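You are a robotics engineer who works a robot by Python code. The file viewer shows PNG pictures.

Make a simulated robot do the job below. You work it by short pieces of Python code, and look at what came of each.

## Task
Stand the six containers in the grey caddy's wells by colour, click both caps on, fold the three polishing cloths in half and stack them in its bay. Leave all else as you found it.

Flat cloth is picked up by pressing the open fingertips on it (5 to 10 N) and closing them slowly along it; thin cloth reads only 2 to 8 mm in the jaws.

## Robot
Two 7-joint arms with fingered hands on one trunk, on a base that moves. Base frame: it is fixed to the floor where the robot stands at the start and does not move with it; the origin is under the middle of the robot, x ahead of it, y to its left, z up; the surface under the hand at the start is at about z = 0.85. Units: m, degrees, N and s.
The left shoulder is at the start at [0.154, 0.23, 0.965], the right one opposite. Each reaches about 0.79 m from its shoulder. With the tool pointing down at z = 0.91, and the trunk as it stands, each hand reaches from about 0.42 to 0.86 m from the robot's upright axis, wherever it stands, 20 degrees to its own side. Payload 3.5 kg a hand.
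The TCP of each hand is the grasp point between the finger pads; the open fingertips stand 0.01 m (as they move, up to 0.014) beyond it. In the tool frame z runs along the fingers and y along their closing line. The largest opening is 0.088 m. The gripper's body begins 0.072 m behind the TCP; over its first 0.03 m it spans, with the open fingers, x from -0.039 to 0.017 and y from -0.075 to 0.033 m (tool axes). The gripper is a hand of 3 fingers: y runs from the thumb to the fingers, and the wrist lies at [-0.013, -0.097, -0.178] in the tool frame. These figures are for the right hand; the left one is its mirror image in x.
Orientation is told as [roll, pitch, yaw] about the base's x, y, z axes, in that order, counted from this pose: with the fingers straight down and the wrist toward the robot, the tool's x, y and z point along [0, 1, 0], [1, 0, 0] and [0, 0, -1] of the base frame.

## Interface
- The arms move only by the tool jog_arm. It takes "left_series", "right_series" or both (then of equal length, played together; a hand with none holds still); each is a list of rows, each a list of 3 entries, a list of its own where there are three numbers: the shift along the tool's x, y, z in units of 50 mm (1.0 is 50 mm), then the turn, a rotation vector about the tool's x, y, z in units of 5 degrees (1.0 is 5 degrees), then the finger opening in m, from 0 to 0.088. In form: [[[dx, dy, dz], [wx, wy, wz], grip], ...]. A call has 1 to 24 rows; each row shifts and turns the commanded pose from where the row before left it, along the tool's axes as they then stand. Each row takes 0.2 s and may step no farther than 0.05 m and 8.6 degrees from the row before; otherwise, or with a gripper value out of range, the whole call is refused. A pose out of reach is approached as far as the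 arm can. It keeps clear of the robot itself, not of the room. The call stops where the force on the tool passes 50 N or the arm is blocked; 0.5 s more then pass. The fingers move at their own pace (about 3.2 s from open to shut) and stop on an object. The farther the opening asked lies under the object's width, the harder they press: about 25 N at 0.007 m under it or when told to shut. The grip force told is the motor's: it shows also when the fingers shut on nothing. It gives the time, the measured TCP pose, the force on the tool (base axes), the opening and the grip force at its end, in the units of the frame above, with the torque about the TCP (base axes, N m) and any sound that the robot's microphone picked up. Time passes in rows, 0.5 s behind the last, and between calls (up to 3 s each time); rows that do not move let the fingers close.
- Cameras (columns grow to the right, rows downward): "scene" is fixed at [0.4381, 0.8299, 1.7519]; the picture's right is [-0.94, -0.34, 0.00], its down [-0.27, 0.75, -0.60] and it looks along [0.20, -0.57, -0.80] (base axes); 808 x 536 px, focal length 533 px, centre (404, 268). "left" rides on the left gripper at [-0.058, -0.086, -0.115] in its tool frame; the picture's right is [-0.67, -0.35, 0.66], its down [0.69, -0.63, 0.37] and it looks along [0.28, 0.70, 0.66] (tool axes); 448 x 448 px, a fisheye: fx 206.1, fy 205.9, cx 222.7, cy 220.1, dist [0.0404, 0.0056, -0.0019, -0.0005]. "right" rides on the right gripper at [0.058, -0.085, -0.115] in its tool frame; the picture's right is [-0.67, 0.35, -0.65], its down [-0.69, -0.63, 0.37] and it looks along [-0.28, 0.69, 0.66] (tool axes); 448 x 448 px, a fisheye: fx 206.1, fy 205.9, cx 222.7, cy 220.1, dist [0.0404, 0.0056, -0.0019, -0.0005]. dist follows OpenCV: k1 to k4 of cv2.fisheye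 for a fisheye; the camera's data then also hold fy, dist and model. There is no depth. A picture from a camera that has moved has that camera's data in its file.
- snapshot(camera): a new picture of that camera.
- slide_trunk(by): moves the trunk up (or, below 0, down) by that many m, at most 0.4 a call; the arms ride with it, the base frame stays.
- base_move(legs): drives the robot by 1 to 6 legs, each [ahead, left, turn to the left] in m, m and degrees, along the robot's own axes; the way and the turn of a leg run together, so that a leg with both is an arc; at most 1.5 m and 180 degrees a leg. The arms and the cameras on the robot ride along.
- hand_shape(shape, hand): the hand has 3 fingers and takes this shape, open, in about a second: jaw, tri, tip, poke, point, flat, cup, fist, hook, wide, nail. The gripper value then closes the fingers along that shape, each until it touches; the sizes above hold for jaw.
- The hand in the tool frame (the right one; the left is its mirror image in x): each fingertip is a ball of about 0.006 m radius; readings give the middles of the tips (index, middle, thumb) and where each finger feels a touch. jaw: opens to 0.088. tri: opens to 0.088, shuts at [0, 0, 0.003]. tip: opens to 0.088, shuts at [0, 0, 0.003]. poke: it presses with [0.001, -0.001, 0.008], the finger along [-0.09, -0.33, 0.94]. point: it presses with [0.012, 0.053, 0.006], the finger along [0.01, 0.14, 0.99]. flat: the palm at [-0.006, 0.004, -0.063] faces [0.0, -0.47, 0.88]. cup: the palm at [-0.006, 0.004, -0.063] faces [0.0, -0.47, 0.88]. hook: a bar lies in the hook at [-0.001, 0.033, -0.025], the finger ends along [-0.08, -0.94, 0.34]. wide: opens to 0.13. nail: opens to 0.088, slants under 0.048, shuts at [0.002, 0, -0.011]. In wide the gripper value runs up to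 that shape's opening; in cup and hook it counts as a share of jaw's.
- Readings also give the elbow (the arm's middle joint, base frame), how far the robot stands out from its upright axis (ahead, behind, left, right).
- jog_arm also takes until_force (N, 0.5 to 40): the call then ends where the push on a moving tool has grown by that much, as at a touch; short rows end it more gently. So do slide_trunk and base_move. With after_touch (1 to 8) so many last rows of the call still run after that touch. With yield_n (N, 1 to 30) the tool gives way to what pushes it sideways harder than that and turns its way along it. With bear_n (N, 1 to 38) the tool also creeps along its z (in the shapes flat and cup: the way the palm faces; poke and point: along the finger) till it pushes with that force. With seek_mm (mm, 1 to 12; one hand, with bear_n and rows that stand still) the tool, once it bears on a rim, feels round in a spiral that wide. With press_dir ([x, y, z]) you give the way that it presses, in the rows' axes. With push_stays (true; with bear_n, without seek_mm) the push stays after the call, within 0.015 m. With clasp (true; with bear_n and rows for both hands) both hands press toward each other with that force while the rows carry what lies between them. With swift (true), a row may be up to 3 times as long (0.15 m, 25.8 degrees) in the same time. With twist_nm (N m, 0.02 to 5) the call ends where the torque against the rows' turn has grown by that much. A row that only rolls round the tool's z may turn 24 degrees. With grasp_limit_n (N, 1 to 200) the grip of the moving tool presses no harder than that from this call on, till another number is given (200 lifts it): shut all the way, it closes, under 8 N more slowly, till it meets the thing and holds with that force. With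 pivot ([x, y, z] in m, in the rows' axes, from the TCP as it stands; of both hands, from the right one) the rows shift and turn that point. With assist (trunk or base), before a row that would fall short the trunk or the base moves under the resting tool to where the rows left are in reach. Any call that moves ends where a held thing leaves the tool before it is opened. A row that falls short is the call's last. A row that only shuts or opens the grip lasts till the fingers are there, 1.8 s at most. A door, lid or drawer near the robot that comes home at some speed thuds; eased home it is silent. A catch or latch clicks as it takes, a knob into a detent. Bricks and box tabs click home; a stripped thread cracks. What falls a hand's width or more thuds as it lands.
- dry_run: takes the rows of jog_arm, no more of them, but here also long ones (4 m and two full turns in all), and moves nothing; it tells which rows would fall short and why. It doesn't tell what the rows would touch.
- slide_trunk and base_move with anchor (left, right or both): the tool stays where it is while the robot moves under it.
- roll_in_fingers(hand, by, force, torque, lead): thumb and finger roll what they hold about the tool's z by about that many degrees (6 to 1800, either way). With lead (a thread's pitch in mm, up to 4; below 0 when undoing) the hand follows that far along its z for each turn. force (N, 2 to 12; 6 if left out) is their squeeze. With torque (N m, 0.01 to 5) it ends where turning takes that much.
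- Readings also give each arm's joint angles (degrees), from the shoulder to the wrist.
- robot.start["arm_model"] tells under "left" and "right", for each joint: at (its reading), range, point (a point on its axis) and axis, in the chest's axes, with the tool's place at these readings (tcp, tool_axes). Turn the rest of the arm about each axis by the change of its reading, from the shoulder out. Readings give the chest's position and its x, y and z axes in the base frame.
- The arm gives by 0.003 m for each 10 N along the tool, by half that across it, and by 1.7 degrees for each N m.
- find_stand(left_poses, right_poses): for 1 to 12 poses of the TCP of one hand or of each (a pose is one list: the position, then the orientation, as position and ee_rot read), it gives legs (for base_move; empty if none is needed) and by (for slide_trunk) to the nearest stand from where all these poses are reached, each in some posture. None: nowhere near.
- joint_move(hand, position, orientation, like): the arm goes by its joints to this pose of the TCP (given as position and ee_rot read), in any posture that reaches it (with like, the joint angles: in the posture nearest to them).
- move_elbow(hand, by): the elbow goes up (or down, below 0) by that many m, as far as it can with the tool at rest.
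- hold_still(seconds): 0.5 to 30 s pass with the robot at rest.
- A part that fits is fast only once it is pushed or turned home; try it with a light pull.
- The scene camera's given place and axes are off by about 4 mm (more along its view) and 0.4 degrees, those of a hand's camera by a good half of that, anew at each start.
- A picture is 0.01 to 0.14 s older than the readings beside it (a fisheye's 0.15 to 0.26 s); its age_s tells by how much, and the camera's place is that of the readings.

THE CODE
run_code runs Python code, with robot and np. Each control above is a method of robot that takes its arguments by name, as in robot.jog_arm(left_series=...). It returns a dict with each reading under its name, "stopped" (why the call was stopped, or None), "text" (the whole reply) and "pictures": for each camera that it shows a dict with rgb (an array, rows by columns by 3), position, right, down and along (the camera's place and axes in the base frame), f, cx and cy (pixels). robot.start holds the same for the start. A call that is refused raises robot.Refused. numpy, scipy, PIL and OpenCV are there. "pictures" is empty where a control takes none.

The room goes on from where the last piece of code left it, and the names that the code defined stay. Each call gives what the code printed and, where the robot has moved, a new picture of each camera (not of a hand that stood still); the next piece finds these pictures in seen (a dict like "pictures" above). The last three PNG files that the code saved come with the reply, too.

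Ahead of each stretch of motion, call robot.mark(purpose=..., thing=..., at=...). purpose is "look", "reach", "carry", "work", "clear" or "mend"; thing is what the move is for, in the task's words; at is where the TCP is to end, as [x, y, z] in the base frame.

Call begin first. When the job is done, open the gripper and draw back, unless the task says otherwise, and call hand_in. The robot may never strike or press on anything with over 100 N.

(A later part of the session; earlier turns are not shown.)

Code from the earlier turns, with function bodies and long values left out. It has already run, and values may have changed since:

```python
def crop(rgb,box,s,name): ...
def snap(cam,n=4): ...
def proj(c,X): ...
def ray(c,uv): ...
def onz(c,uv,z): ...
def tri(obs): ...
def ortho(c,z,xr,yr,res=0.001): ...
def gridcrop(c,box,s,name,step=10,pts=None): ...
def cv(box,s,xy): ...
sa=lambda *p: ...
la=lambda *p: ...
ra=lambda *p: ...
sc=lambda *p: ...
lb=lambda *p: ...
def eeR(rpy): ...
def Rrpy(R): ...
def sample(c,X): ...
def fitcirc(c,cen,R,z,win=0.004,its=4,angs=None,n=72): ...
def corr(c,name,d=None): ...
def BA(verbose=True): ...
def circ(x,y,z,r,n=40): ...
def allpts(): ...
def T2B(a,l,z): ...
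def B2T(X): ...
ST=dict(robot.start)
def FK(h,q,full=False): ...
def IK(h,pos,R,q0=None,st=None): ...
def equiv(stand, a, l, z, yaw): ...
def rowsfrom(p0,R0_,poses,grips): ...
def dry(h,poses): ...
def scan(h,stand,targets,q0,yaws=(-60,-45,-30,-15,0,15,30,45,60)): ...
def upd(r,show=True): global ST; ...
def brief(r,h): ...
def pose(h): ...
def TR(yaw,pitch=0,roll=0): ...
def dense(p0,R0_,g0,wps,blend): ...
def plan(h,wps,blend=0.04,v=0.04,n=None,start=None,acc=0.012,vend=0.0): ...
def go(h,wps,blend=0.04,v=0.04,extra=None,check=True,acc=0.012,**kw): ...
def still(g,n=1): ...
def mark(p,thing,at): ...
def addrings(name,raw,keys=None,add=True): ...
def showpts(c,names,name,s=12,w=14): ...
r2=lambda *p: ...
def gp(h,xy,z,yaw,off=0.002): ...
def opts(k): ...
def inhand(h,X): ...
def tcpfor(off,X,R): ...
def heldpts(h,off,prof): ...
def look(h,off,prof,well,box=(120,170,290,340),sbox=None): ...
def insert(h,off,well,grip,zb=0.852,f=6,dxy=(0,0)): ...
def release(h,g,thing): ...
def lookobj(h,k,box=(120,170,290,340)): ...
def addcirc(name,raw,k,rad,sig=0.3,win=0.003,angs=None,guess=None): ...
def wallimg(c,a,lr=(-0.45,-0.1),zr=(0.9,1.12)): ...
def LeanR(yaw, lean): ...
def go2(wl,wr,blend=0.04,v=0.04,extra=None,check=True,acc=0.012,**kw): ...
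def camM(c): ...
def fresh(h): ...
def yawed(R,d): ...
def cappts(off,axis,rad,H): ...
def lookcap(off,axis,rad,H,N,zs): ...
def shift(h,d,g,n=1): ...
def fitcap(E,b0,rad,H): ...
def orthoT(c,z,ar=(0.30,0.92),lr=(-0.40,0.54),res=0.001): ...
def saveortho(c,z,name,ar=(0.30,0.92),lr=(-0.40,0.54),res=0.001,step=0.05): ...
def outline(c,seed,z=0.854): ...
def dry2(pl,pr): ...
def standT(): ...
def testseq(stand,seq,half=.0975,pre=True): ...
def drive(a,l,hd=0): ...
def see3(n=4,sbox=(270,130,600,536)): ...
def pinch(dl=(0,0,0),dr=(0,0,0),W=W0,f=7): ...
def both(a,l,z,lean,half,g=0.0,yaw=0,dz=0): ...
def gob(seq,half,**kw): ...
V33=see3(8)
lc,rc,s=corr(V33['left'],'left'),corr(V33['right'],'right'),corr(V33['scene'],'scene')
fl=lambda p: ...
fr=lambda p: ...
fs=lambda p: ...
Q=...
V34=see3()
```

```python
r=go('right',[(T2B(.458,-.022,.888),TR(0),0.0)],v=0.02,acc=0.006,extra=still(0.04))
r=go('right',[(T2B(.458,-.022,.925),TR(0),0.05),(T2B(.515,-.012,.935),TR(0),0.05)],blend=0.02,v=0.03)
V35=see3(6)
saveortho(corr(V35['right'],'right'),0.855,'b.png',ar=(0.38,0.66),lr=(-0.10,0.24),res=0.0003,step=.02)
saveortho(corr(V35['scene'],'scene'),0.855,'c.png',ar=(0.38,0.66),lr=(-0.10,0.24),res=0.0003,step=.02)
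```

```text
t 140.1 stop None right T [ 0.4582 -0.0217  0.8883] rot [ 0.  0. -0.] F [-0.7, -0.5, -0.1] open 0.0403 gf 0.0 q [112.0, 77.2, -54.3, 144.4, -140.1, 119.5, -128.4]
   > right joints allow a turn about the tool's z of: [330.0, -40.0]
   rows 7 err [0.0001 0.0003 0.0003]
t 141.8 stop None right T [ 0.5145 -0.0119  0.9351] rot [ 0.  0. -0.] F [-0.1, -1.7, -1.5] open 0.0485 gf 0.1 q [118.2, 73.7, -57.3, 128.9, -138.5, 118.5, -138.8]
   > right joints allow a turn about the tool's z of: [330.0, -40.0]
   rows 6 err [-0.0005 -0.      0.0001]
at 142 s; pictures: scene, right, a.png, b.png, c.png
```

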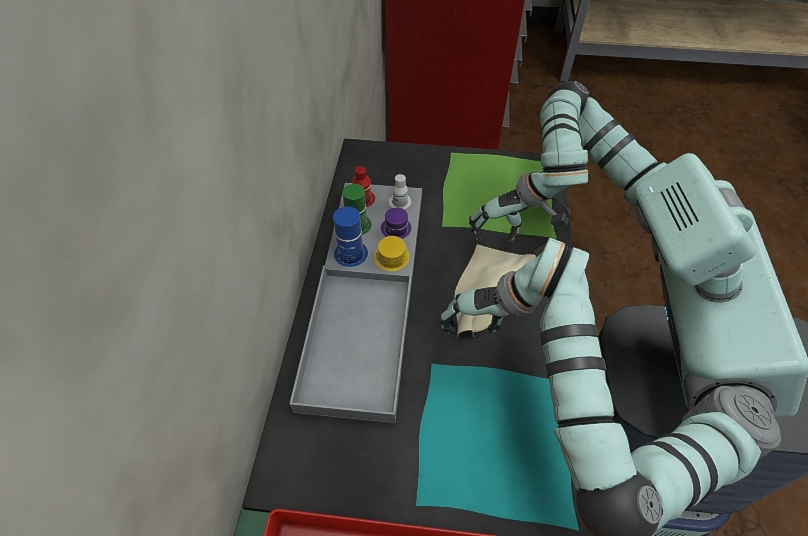

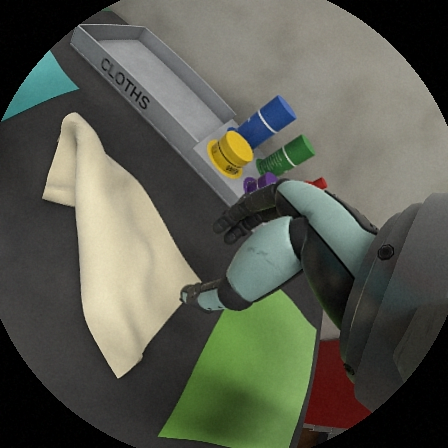

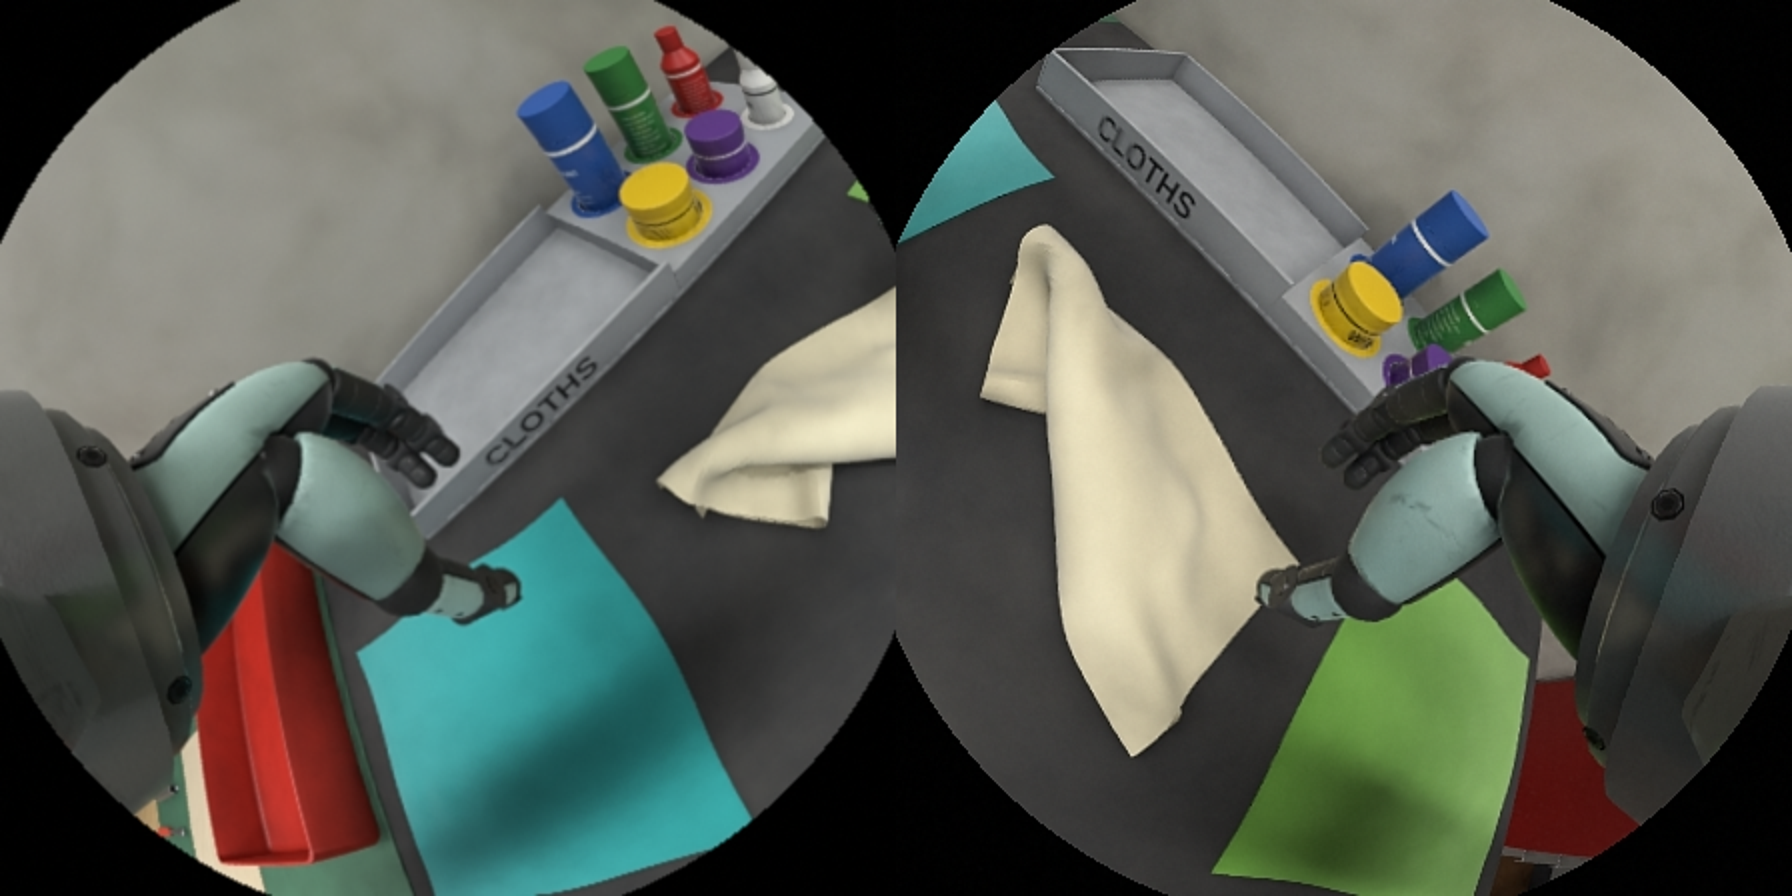

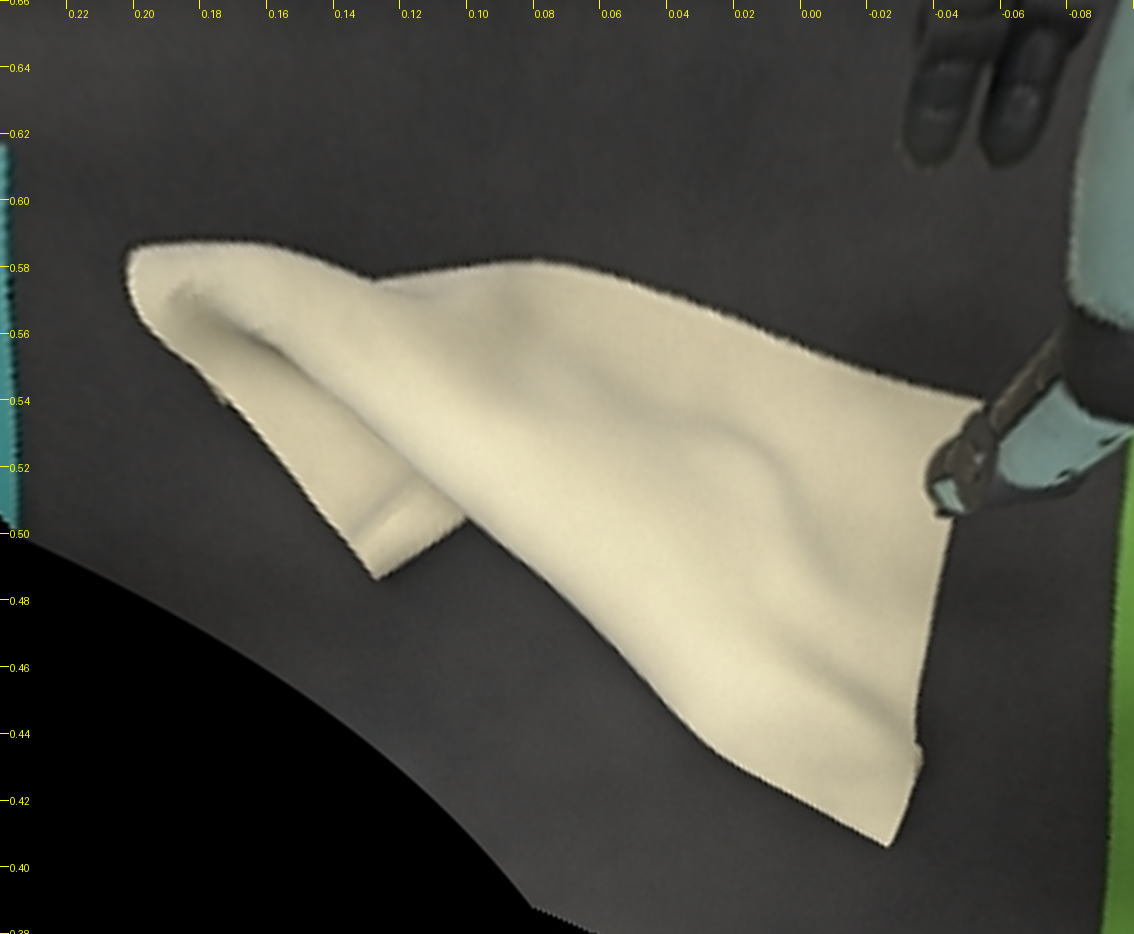

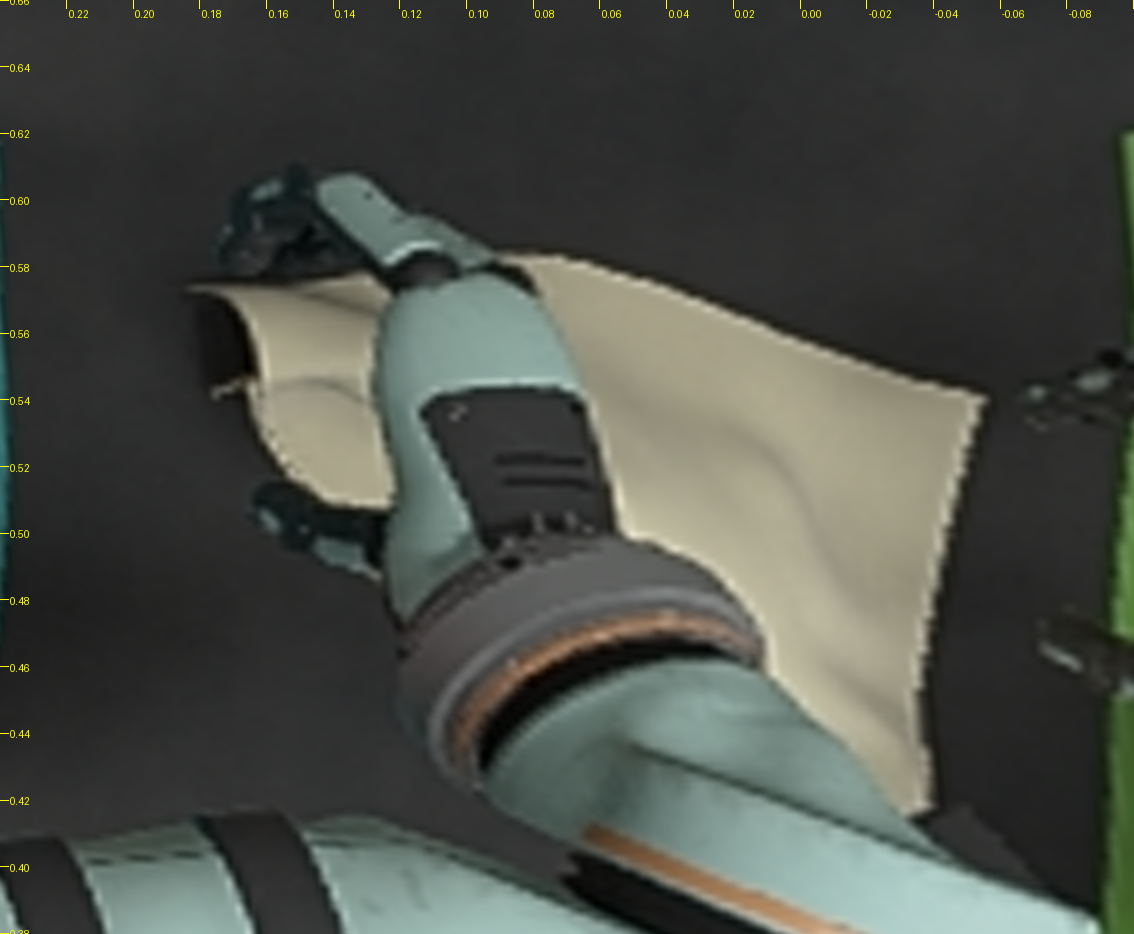

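```python
gridcrop(V35['left'],(315,170,435,275),9,'a.png',step=5)
gridcrop(V35['right'],(35,100,125,215),9,'b.png',step=5)
gridcrop(V35['scene'],(445,300,505,345),16,'c.png',step=5)
```

```text
at 142 s; pictures: a.png, b.png, c.png
```

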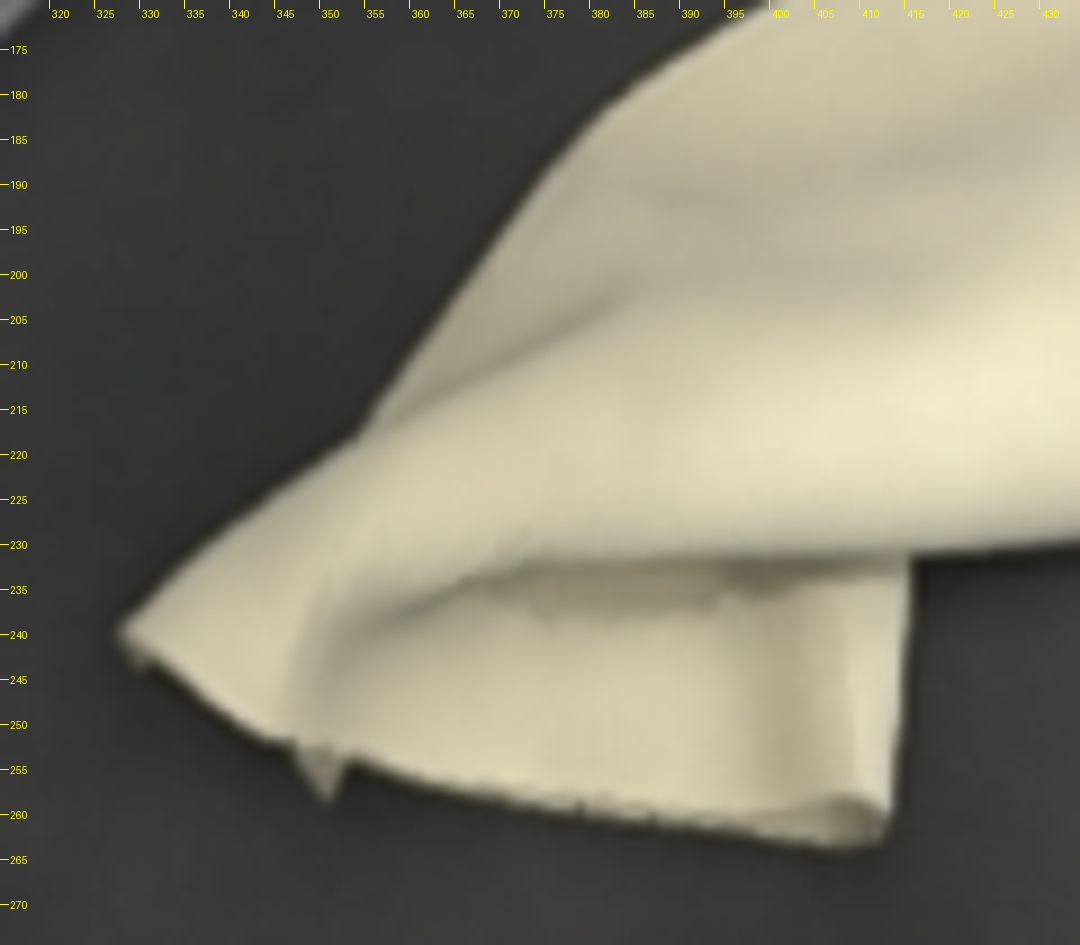

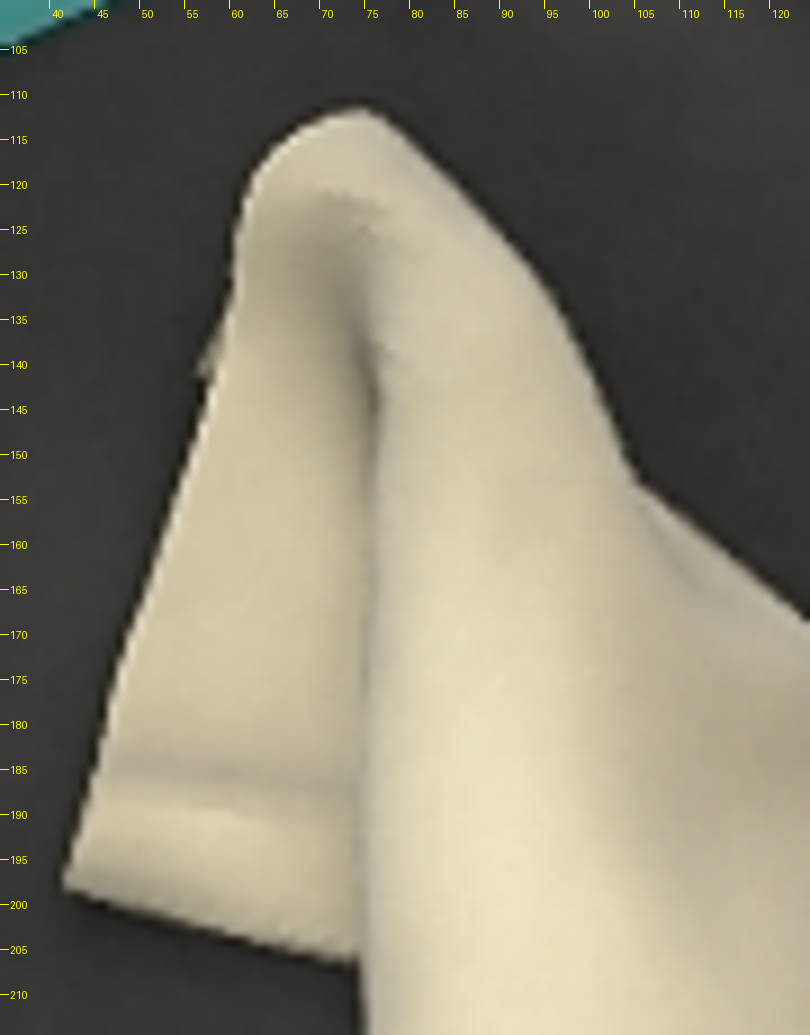

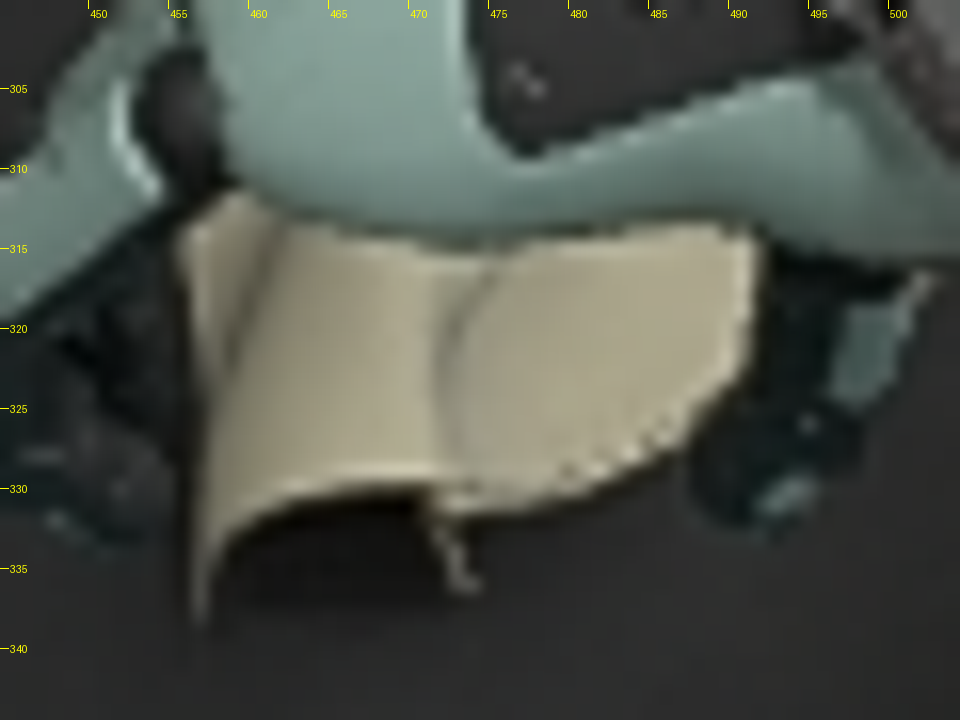

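```python
lc,rc,s=corr(V35['left'],'left'),corr(V35['right'],'right'),corr(V35['scene'],'scene')
def poly(P_,n=30):
    P_=np.array(P_,float);return np.concatenate([np.linspace(P_[i],P_[i+1],n) for i in range(len(P_)-1)])
Rp=[cv((35,100),9,q) for q in poly([(400,140),(365,108),(320,118),(270,150),(245,195),(235,280),(215,400),(165,540),(120,680),(62,885)])]
for q in[(200,620),(212,560),(260,505),(330,480),(400,478),(440,500),(540,508),(640,465)]:
    uv=cv((445,300),16,q);best=min((tri([(s,uv),(rc,w)]) for w in Rp),key=lambda t:np.abs(t[1]).sum());print(q,B2T(best[0]),np.abs(best[1]).sum(),'left px',(proj(lc,best[0])[0]+.5-[315,170])*9)
print('C',B2T(tri([(s,cv((445,300),16,(200,620))),(lc,cv((315,170),9,(140,672)))])[0]),'D',B2T(tri([(s,cv((445,300),16,(475,590))),(lc,cv((315,170),9,(328,803)))])[0]))
print('notch',B2T(tri([(rc,cv((35,100),9,(635,480))),(lc,cv((315,170),9,(358,437)))])[0]))
```

```text
(200, 620) [0.5742 0.1909 0.8677] 0.0 left px [ 67.1599 678.6596]
(212, 560) [0.5733 0.1842 0.8703] 0.0 left px [102.6519 645.2981]
(260, 505) [0.5683 0.1798 0.8765] 0.0 left px [138.4296 635.8185]
(330, 480) [0.5607 0.1792 0.8826] 0.0 left px [167.9807 660.6326]
(400, 478) [0.5527 0.1785 0.8834] 0.0 left px [210.6751 700.3825]
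(440, 500) [0.5476 0.1784 0.879 ] 0.0 left px [243.2428 737.3975]
(540, 508) [0.5335 0.1645 0.8558] 0.0 left px [416.6714 782.9825]
(640, 465) [0.5213 0.1554 0.8528] 0.0 left px [529.0382 808.161 ]
C [0.5733 0.1826 0.8532] D [0.5406 0.1749 0.8528]
notch [0.5818 0.134  0.8438]
at 142 s; pictures: none, as the robot has not moved
```

```python
PRc=(0.5125,-0.024);PLc=(0.559,0.159)
mark('mend','cream cloth',T2B(*PLc,0.868))
r=go2([(T2B(*PLc,0.925),TR(0),0.05),(T2B(*PLc,0.868),TR(0),0.05)],[(T2B(*PRc,0.90),TR(-14),0.044),(T2B(*PRc,0.870),TR(-14),0.044)],blend=0.025,v=0.03)
V36=see3(6)
gridcrop(V36['left'],(170,190,330,330),7,'b.png',step=10)
gridcrop(V36['right'],(20,20,140,130),8,'c.png',step=10)
```

```text
t 143.9 stop None left T [0.5587 0.1577 0.8684] rot [-0.1 -0.2 -0.2] F [0.0, -1.0, 0.2] open 0.0498 gf 0.1 q [119.4, 51.4, -71.2, 116.2, 104.6, -113.0, 127.8]
   > left joints allow a turn about the tool's z of: [130.0, -80.0]
   > right joints allow a turn about the tool's z of: [320.0, -50.0]
t 143.9 stop None right T [ 0.512  -0.0242  0.8705] rot [  0.1   0.2 -14.1] F [1.5, 1.0, -1.0] open 0.0436 gf 0.1 q [113.0, 71.5, -64.1, 134.4, -150.9, 124.7, -123.9]
   > left joints allow a turn about the tool's z of: [130.0, -80.0]
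   > right joints allow a turn about the tool's z of: [320.0, -50.0]
   rows 8 err [-0.     -0.0013  0.0004] [-0.0005 -0.0003  0.0005]
at 144 s; pictures: scene, right, left, a.png, b.png, c.png
```

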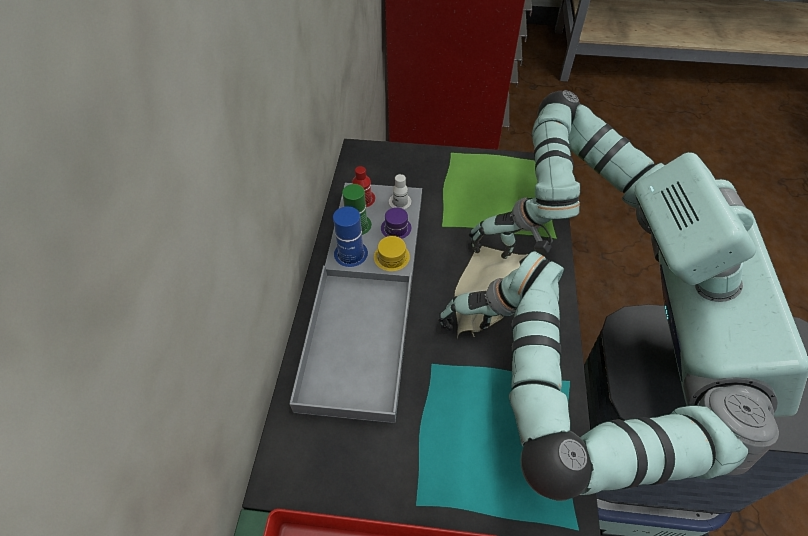

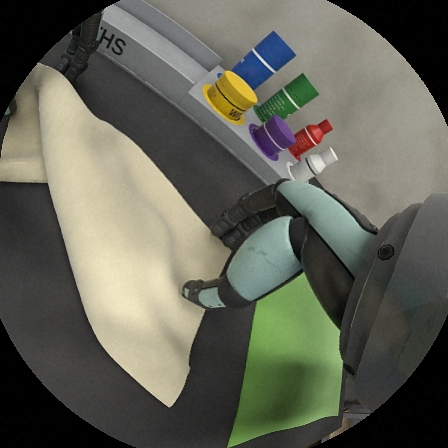

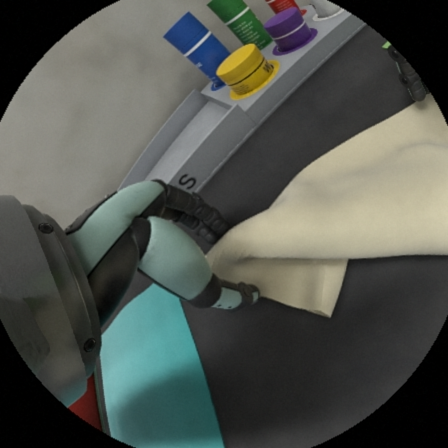

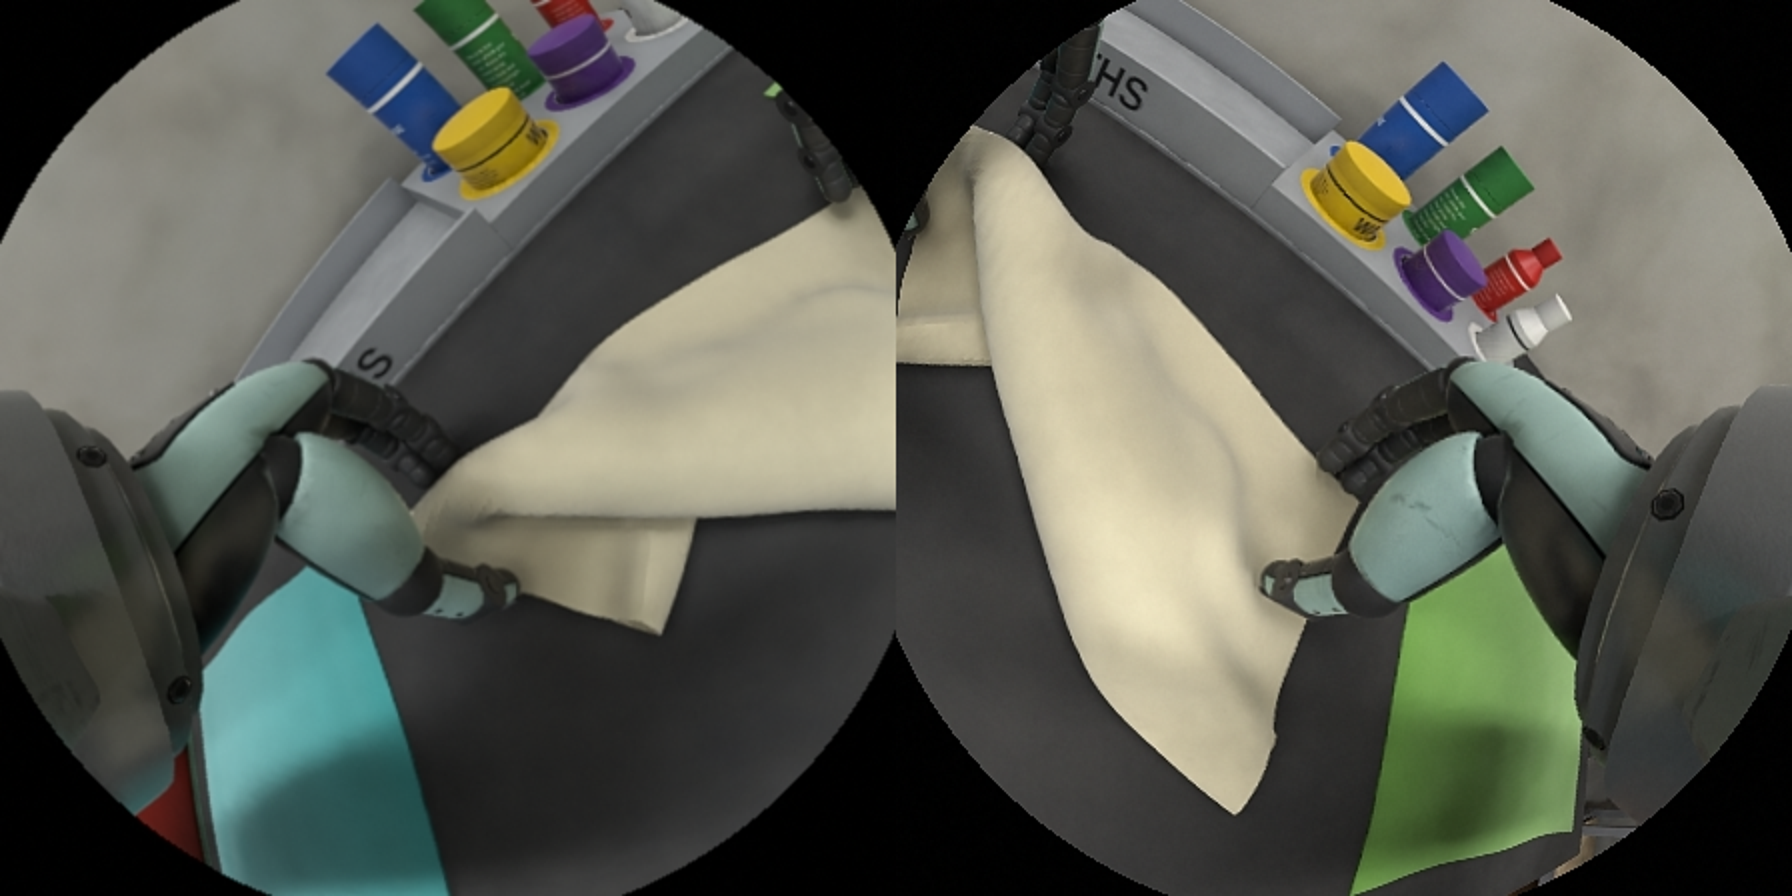

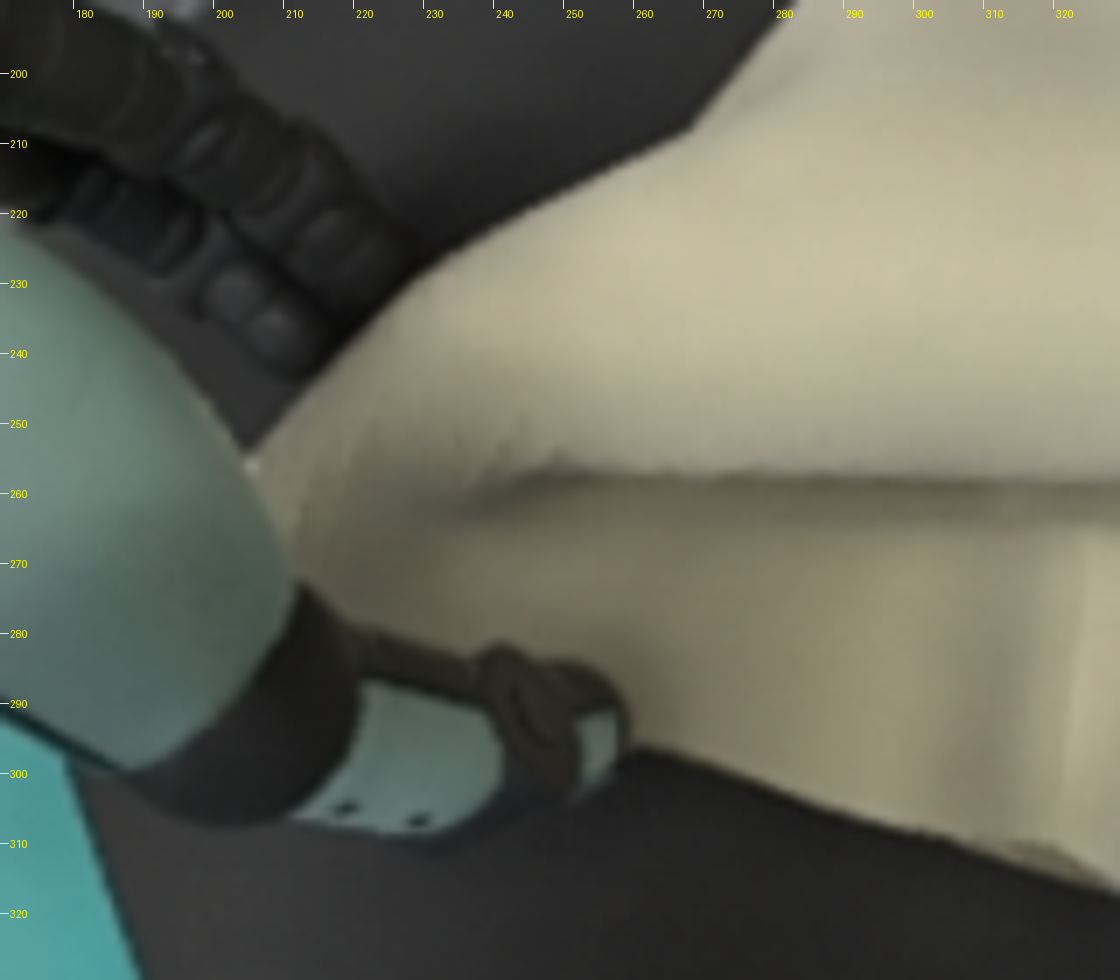

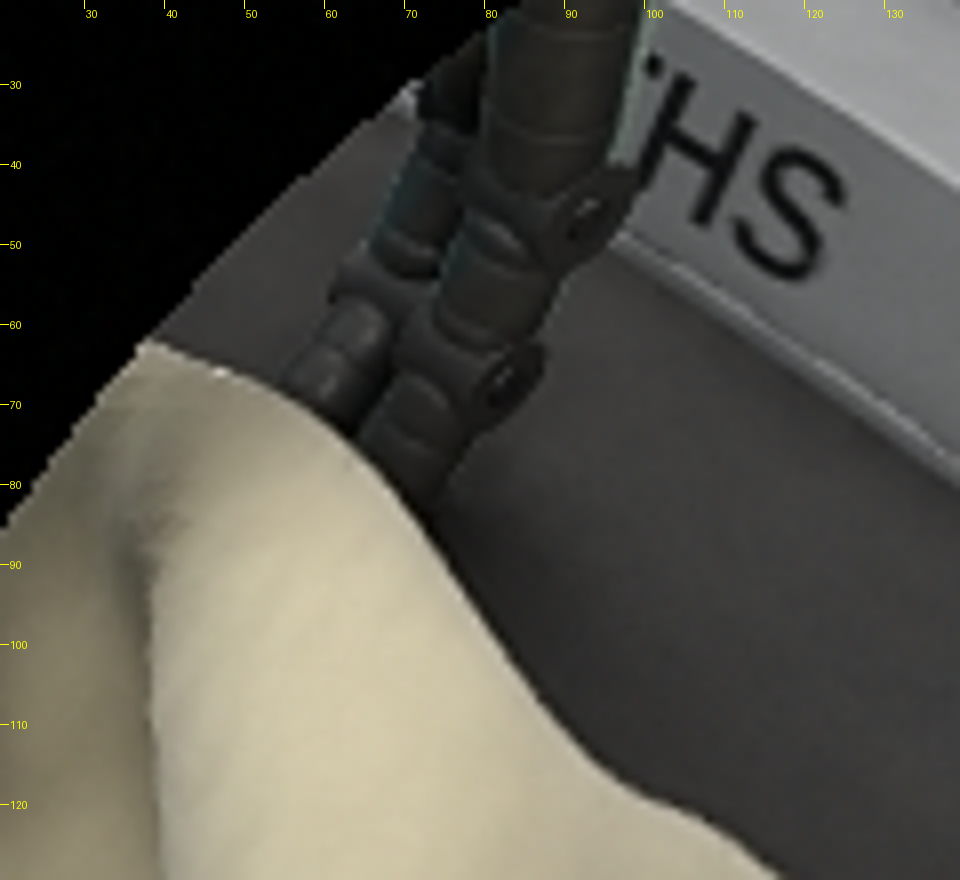

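```python
r=upd(robot.jog_arm(left_series=still(0.0,3),grasp_limit_n=12),False);brief(r,'left');print(r['left_fingertips'])
rows=shift('right',T2B(0,0,-0.005),0.044,1)+still(0.044,4)+still(0.0,2)
r=upd(robot.jog_arm(right_series=rows,bear_n=6,grasp_limit_n=12),False);brief(r,'right');print(r['right_fingertips'])
V37=see3(6)
gridcrop(V37['left'],(170,190,330,330),7,'b.png',step=10)
gridcrop(V37['right'],(120,170,280,330),6,'c.png',step=10)
```

```text
t 146.8 stop None left T [0.5589 0.1584 0.8682] rot [-0.1 -0.2 -0.2] F [-0.4, -1.6, 1.5] open 0.0 gf 11.9 q [119.4, 51.6, -71.2, 116.3, 104.7, -112.9, 127.7]
   > left joints allow a turn about the tool's z of: [130.0, -80.0]
[[-0.0067, 0.0, 0.0034], [0.0096, 0.0035, 0.0042], [0.0003, -0.0107, 0.0041]]
t 150.7 stop None right T [ 0.5134 -0.0241  0.8596] rot [  0.1   0.1 -14. ] F [3.1, -0.6, 1.6] open 0.0165 gf 11.8 q [111.7, 71.2, -64.9, 134.8, -152.2, 123.7, -122.7]
   > right joints allow a turn about the tool's z of: [310.0, -60.0]
[[0.0049, 0.0135, 0.0023], [-0.0093, 0.0169, 0.002], [0.0017, 0.0029, -0.0018]]
at 151 s; pictures: scene, right, left, a.png, b.png, c.png
```

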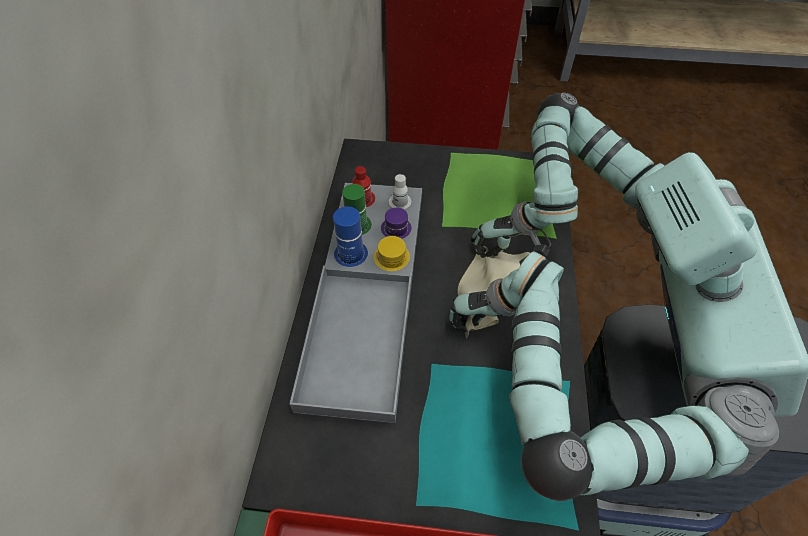

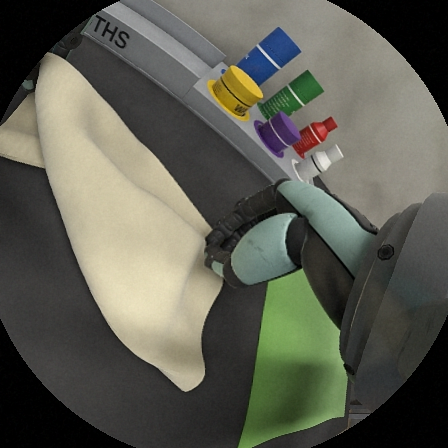

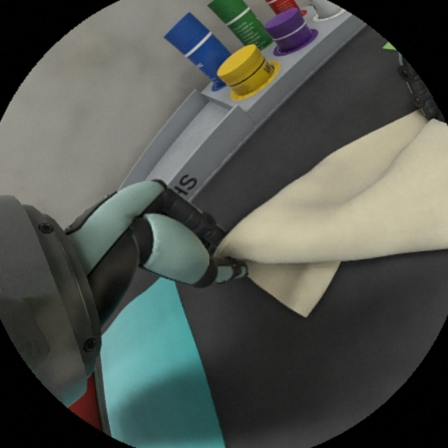

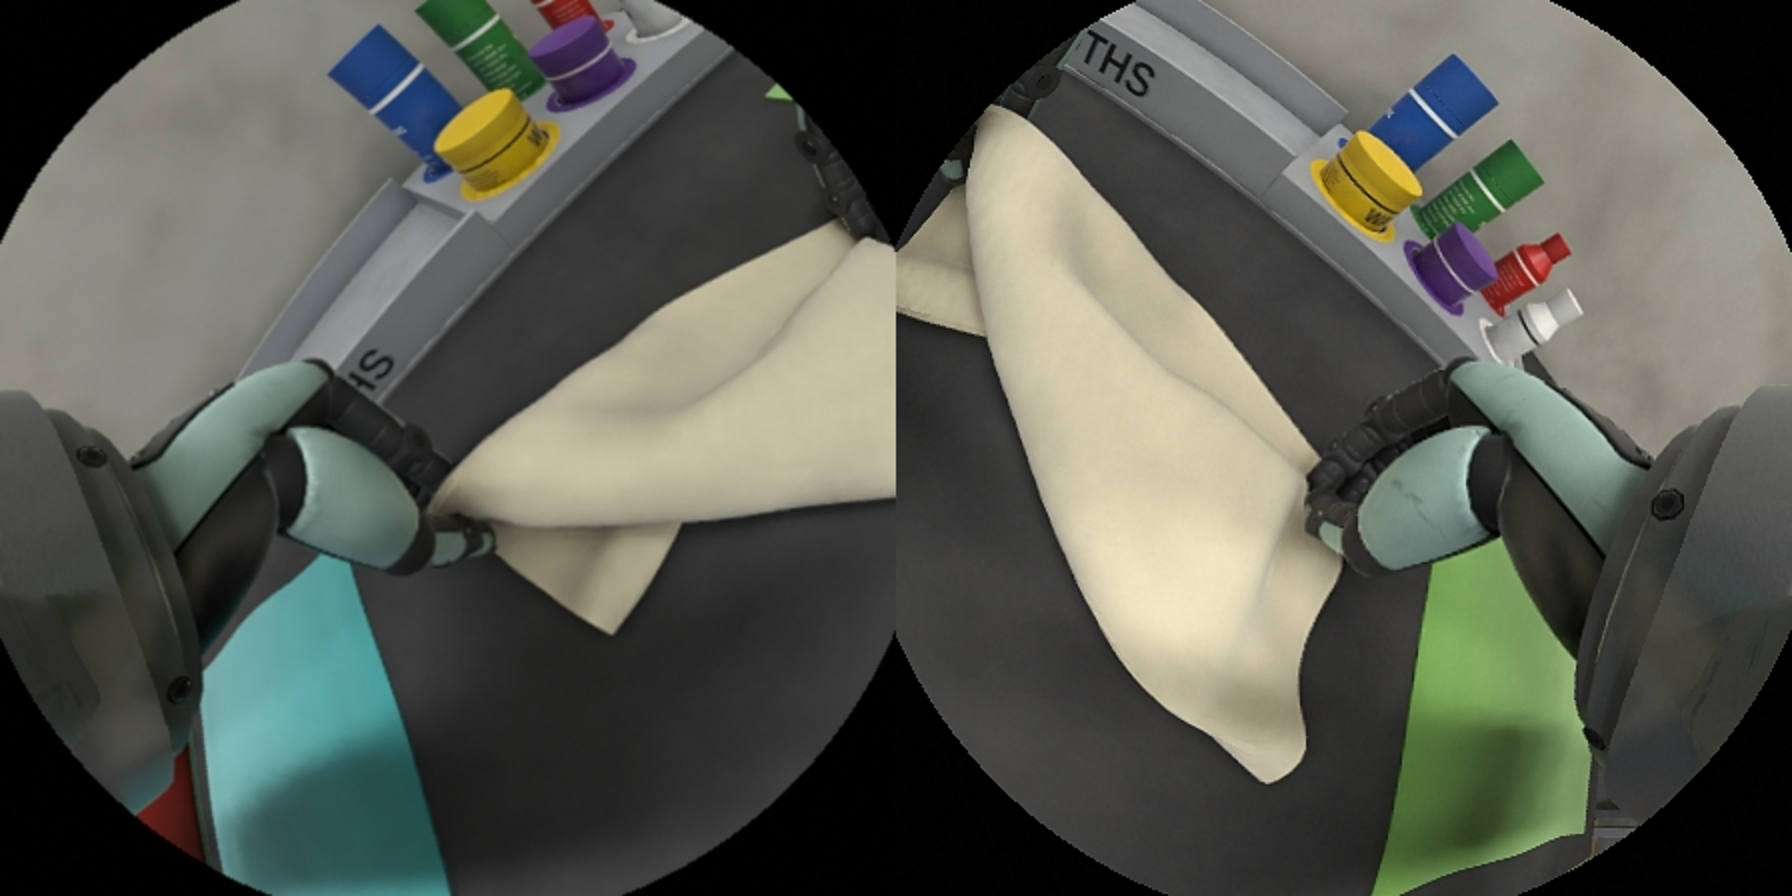

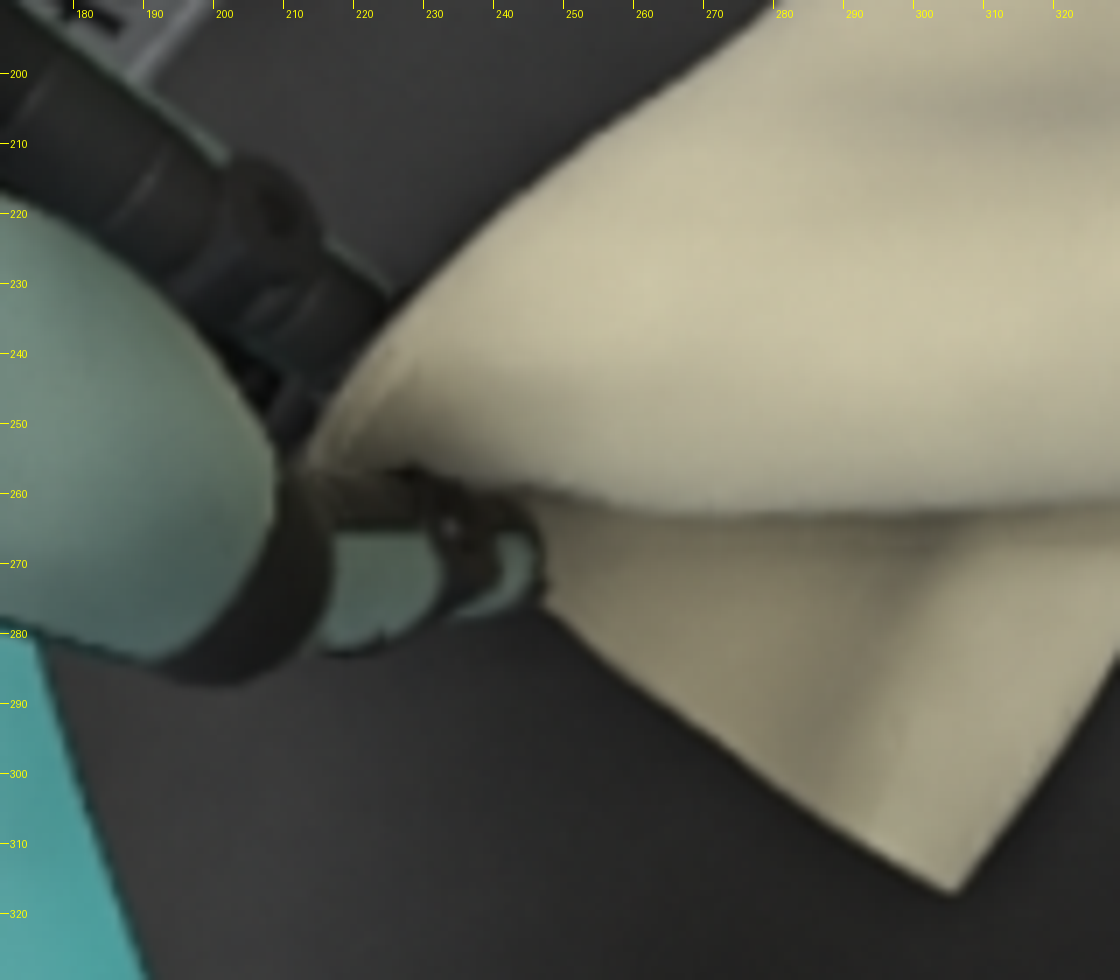

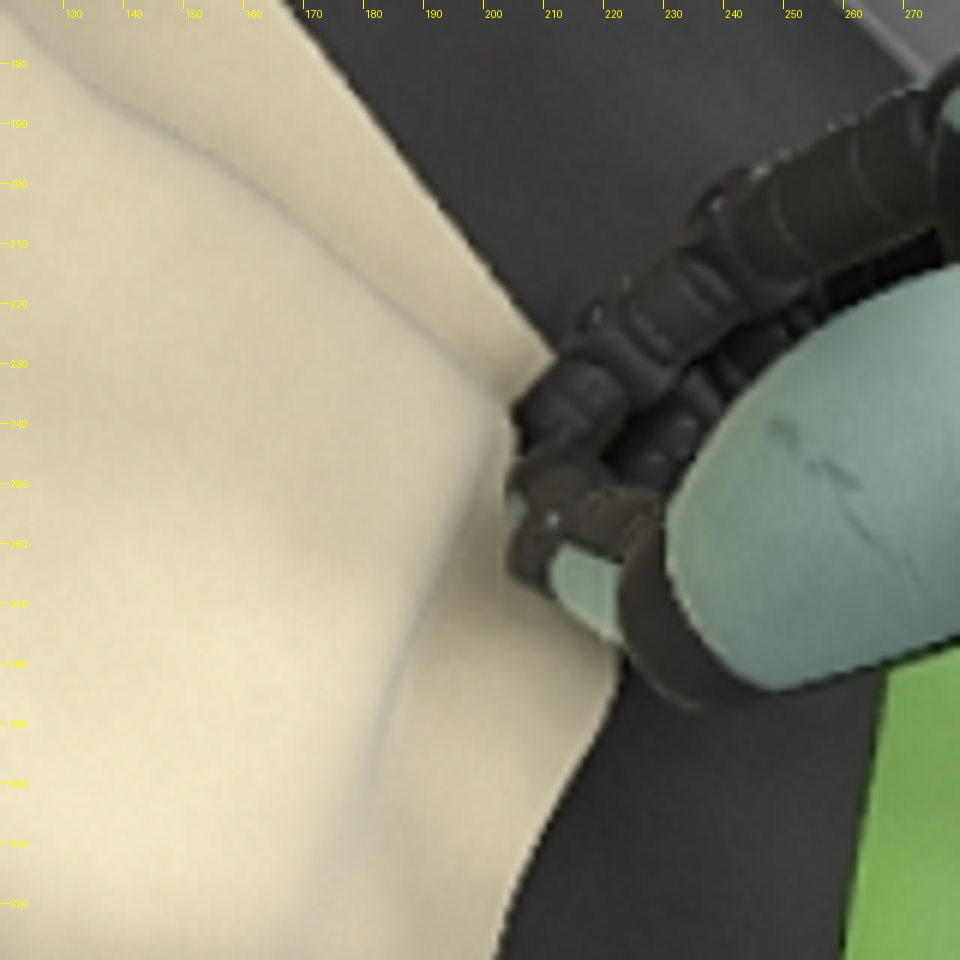

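```python
gridcrop(V37['scene'],(460,222,530,282),14,'c.png',step=5)
r=upd(robot.jog_arm(left_series=shift('left',[0,0,0.03],0.0,5),right_series=shift('right',[0,0,0.038],0.0,5)),False);brief(r,'left');brief(r,'right');print(r['left_fingertips'],r['right_fingertips'])
V38=see3(6,sbox=(420,200,560,360))
```

```text
t 151.9 stop stopped in row 3 (right hand): the held thing left the tool; the commanded pose is now the measured one left T [0.5593 0.1585 0.8852] rot [-0.1 -0.2 -0.1] F [1.8, -2.2, -0.1] open 0.0 gf 11.7 q [121.5, 52.0, -70.6, 115.2, 107.4, -113.6, 126.9]
   > left joints allow a turn about the tool's z of: [130.0, -70.0]
   > right joints allow a turn about the tool's z of: [320.0, -50.0]
   > stopped in row 3 (right hand): the held thing left the tool; the commanded pose is now the measured one
t 151.9 stop stopped in row 3 (right hand): the held thing left the tool; the commanded pose is now the measured one right T [ 0.5126 -0.0246  0.8796] rot [  0.1   0.3 -14.1] F [3.2, -0.5, -2.6] open 0.001 gf 0.1 q [114.6, 71.8, -63.9, 133.7, -149.5, 125.0, -124.8]
   > left joints allow a turn about the tool's z of: [130.0, -70.0]
   > right joints allow a turn about the tool's z of: [320.0, -50.0]
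   > stopped in row 3 (right hand): the held thing left the tool; the commanded pose is now the measured one
[[-0.0067, 0.0, 0.0034], [0.0096, 0.0035, 0.0042], [0.0003, -0.0107, 0.0041]] [[0.0051, 0.0113, 0.0031], [-0.0094, 0.0095, 0.0024], [-0.0001, -0.0027, 0.0022]]
at 154 s; pictures: scene, right, left, c.png, a.png, b.png
```

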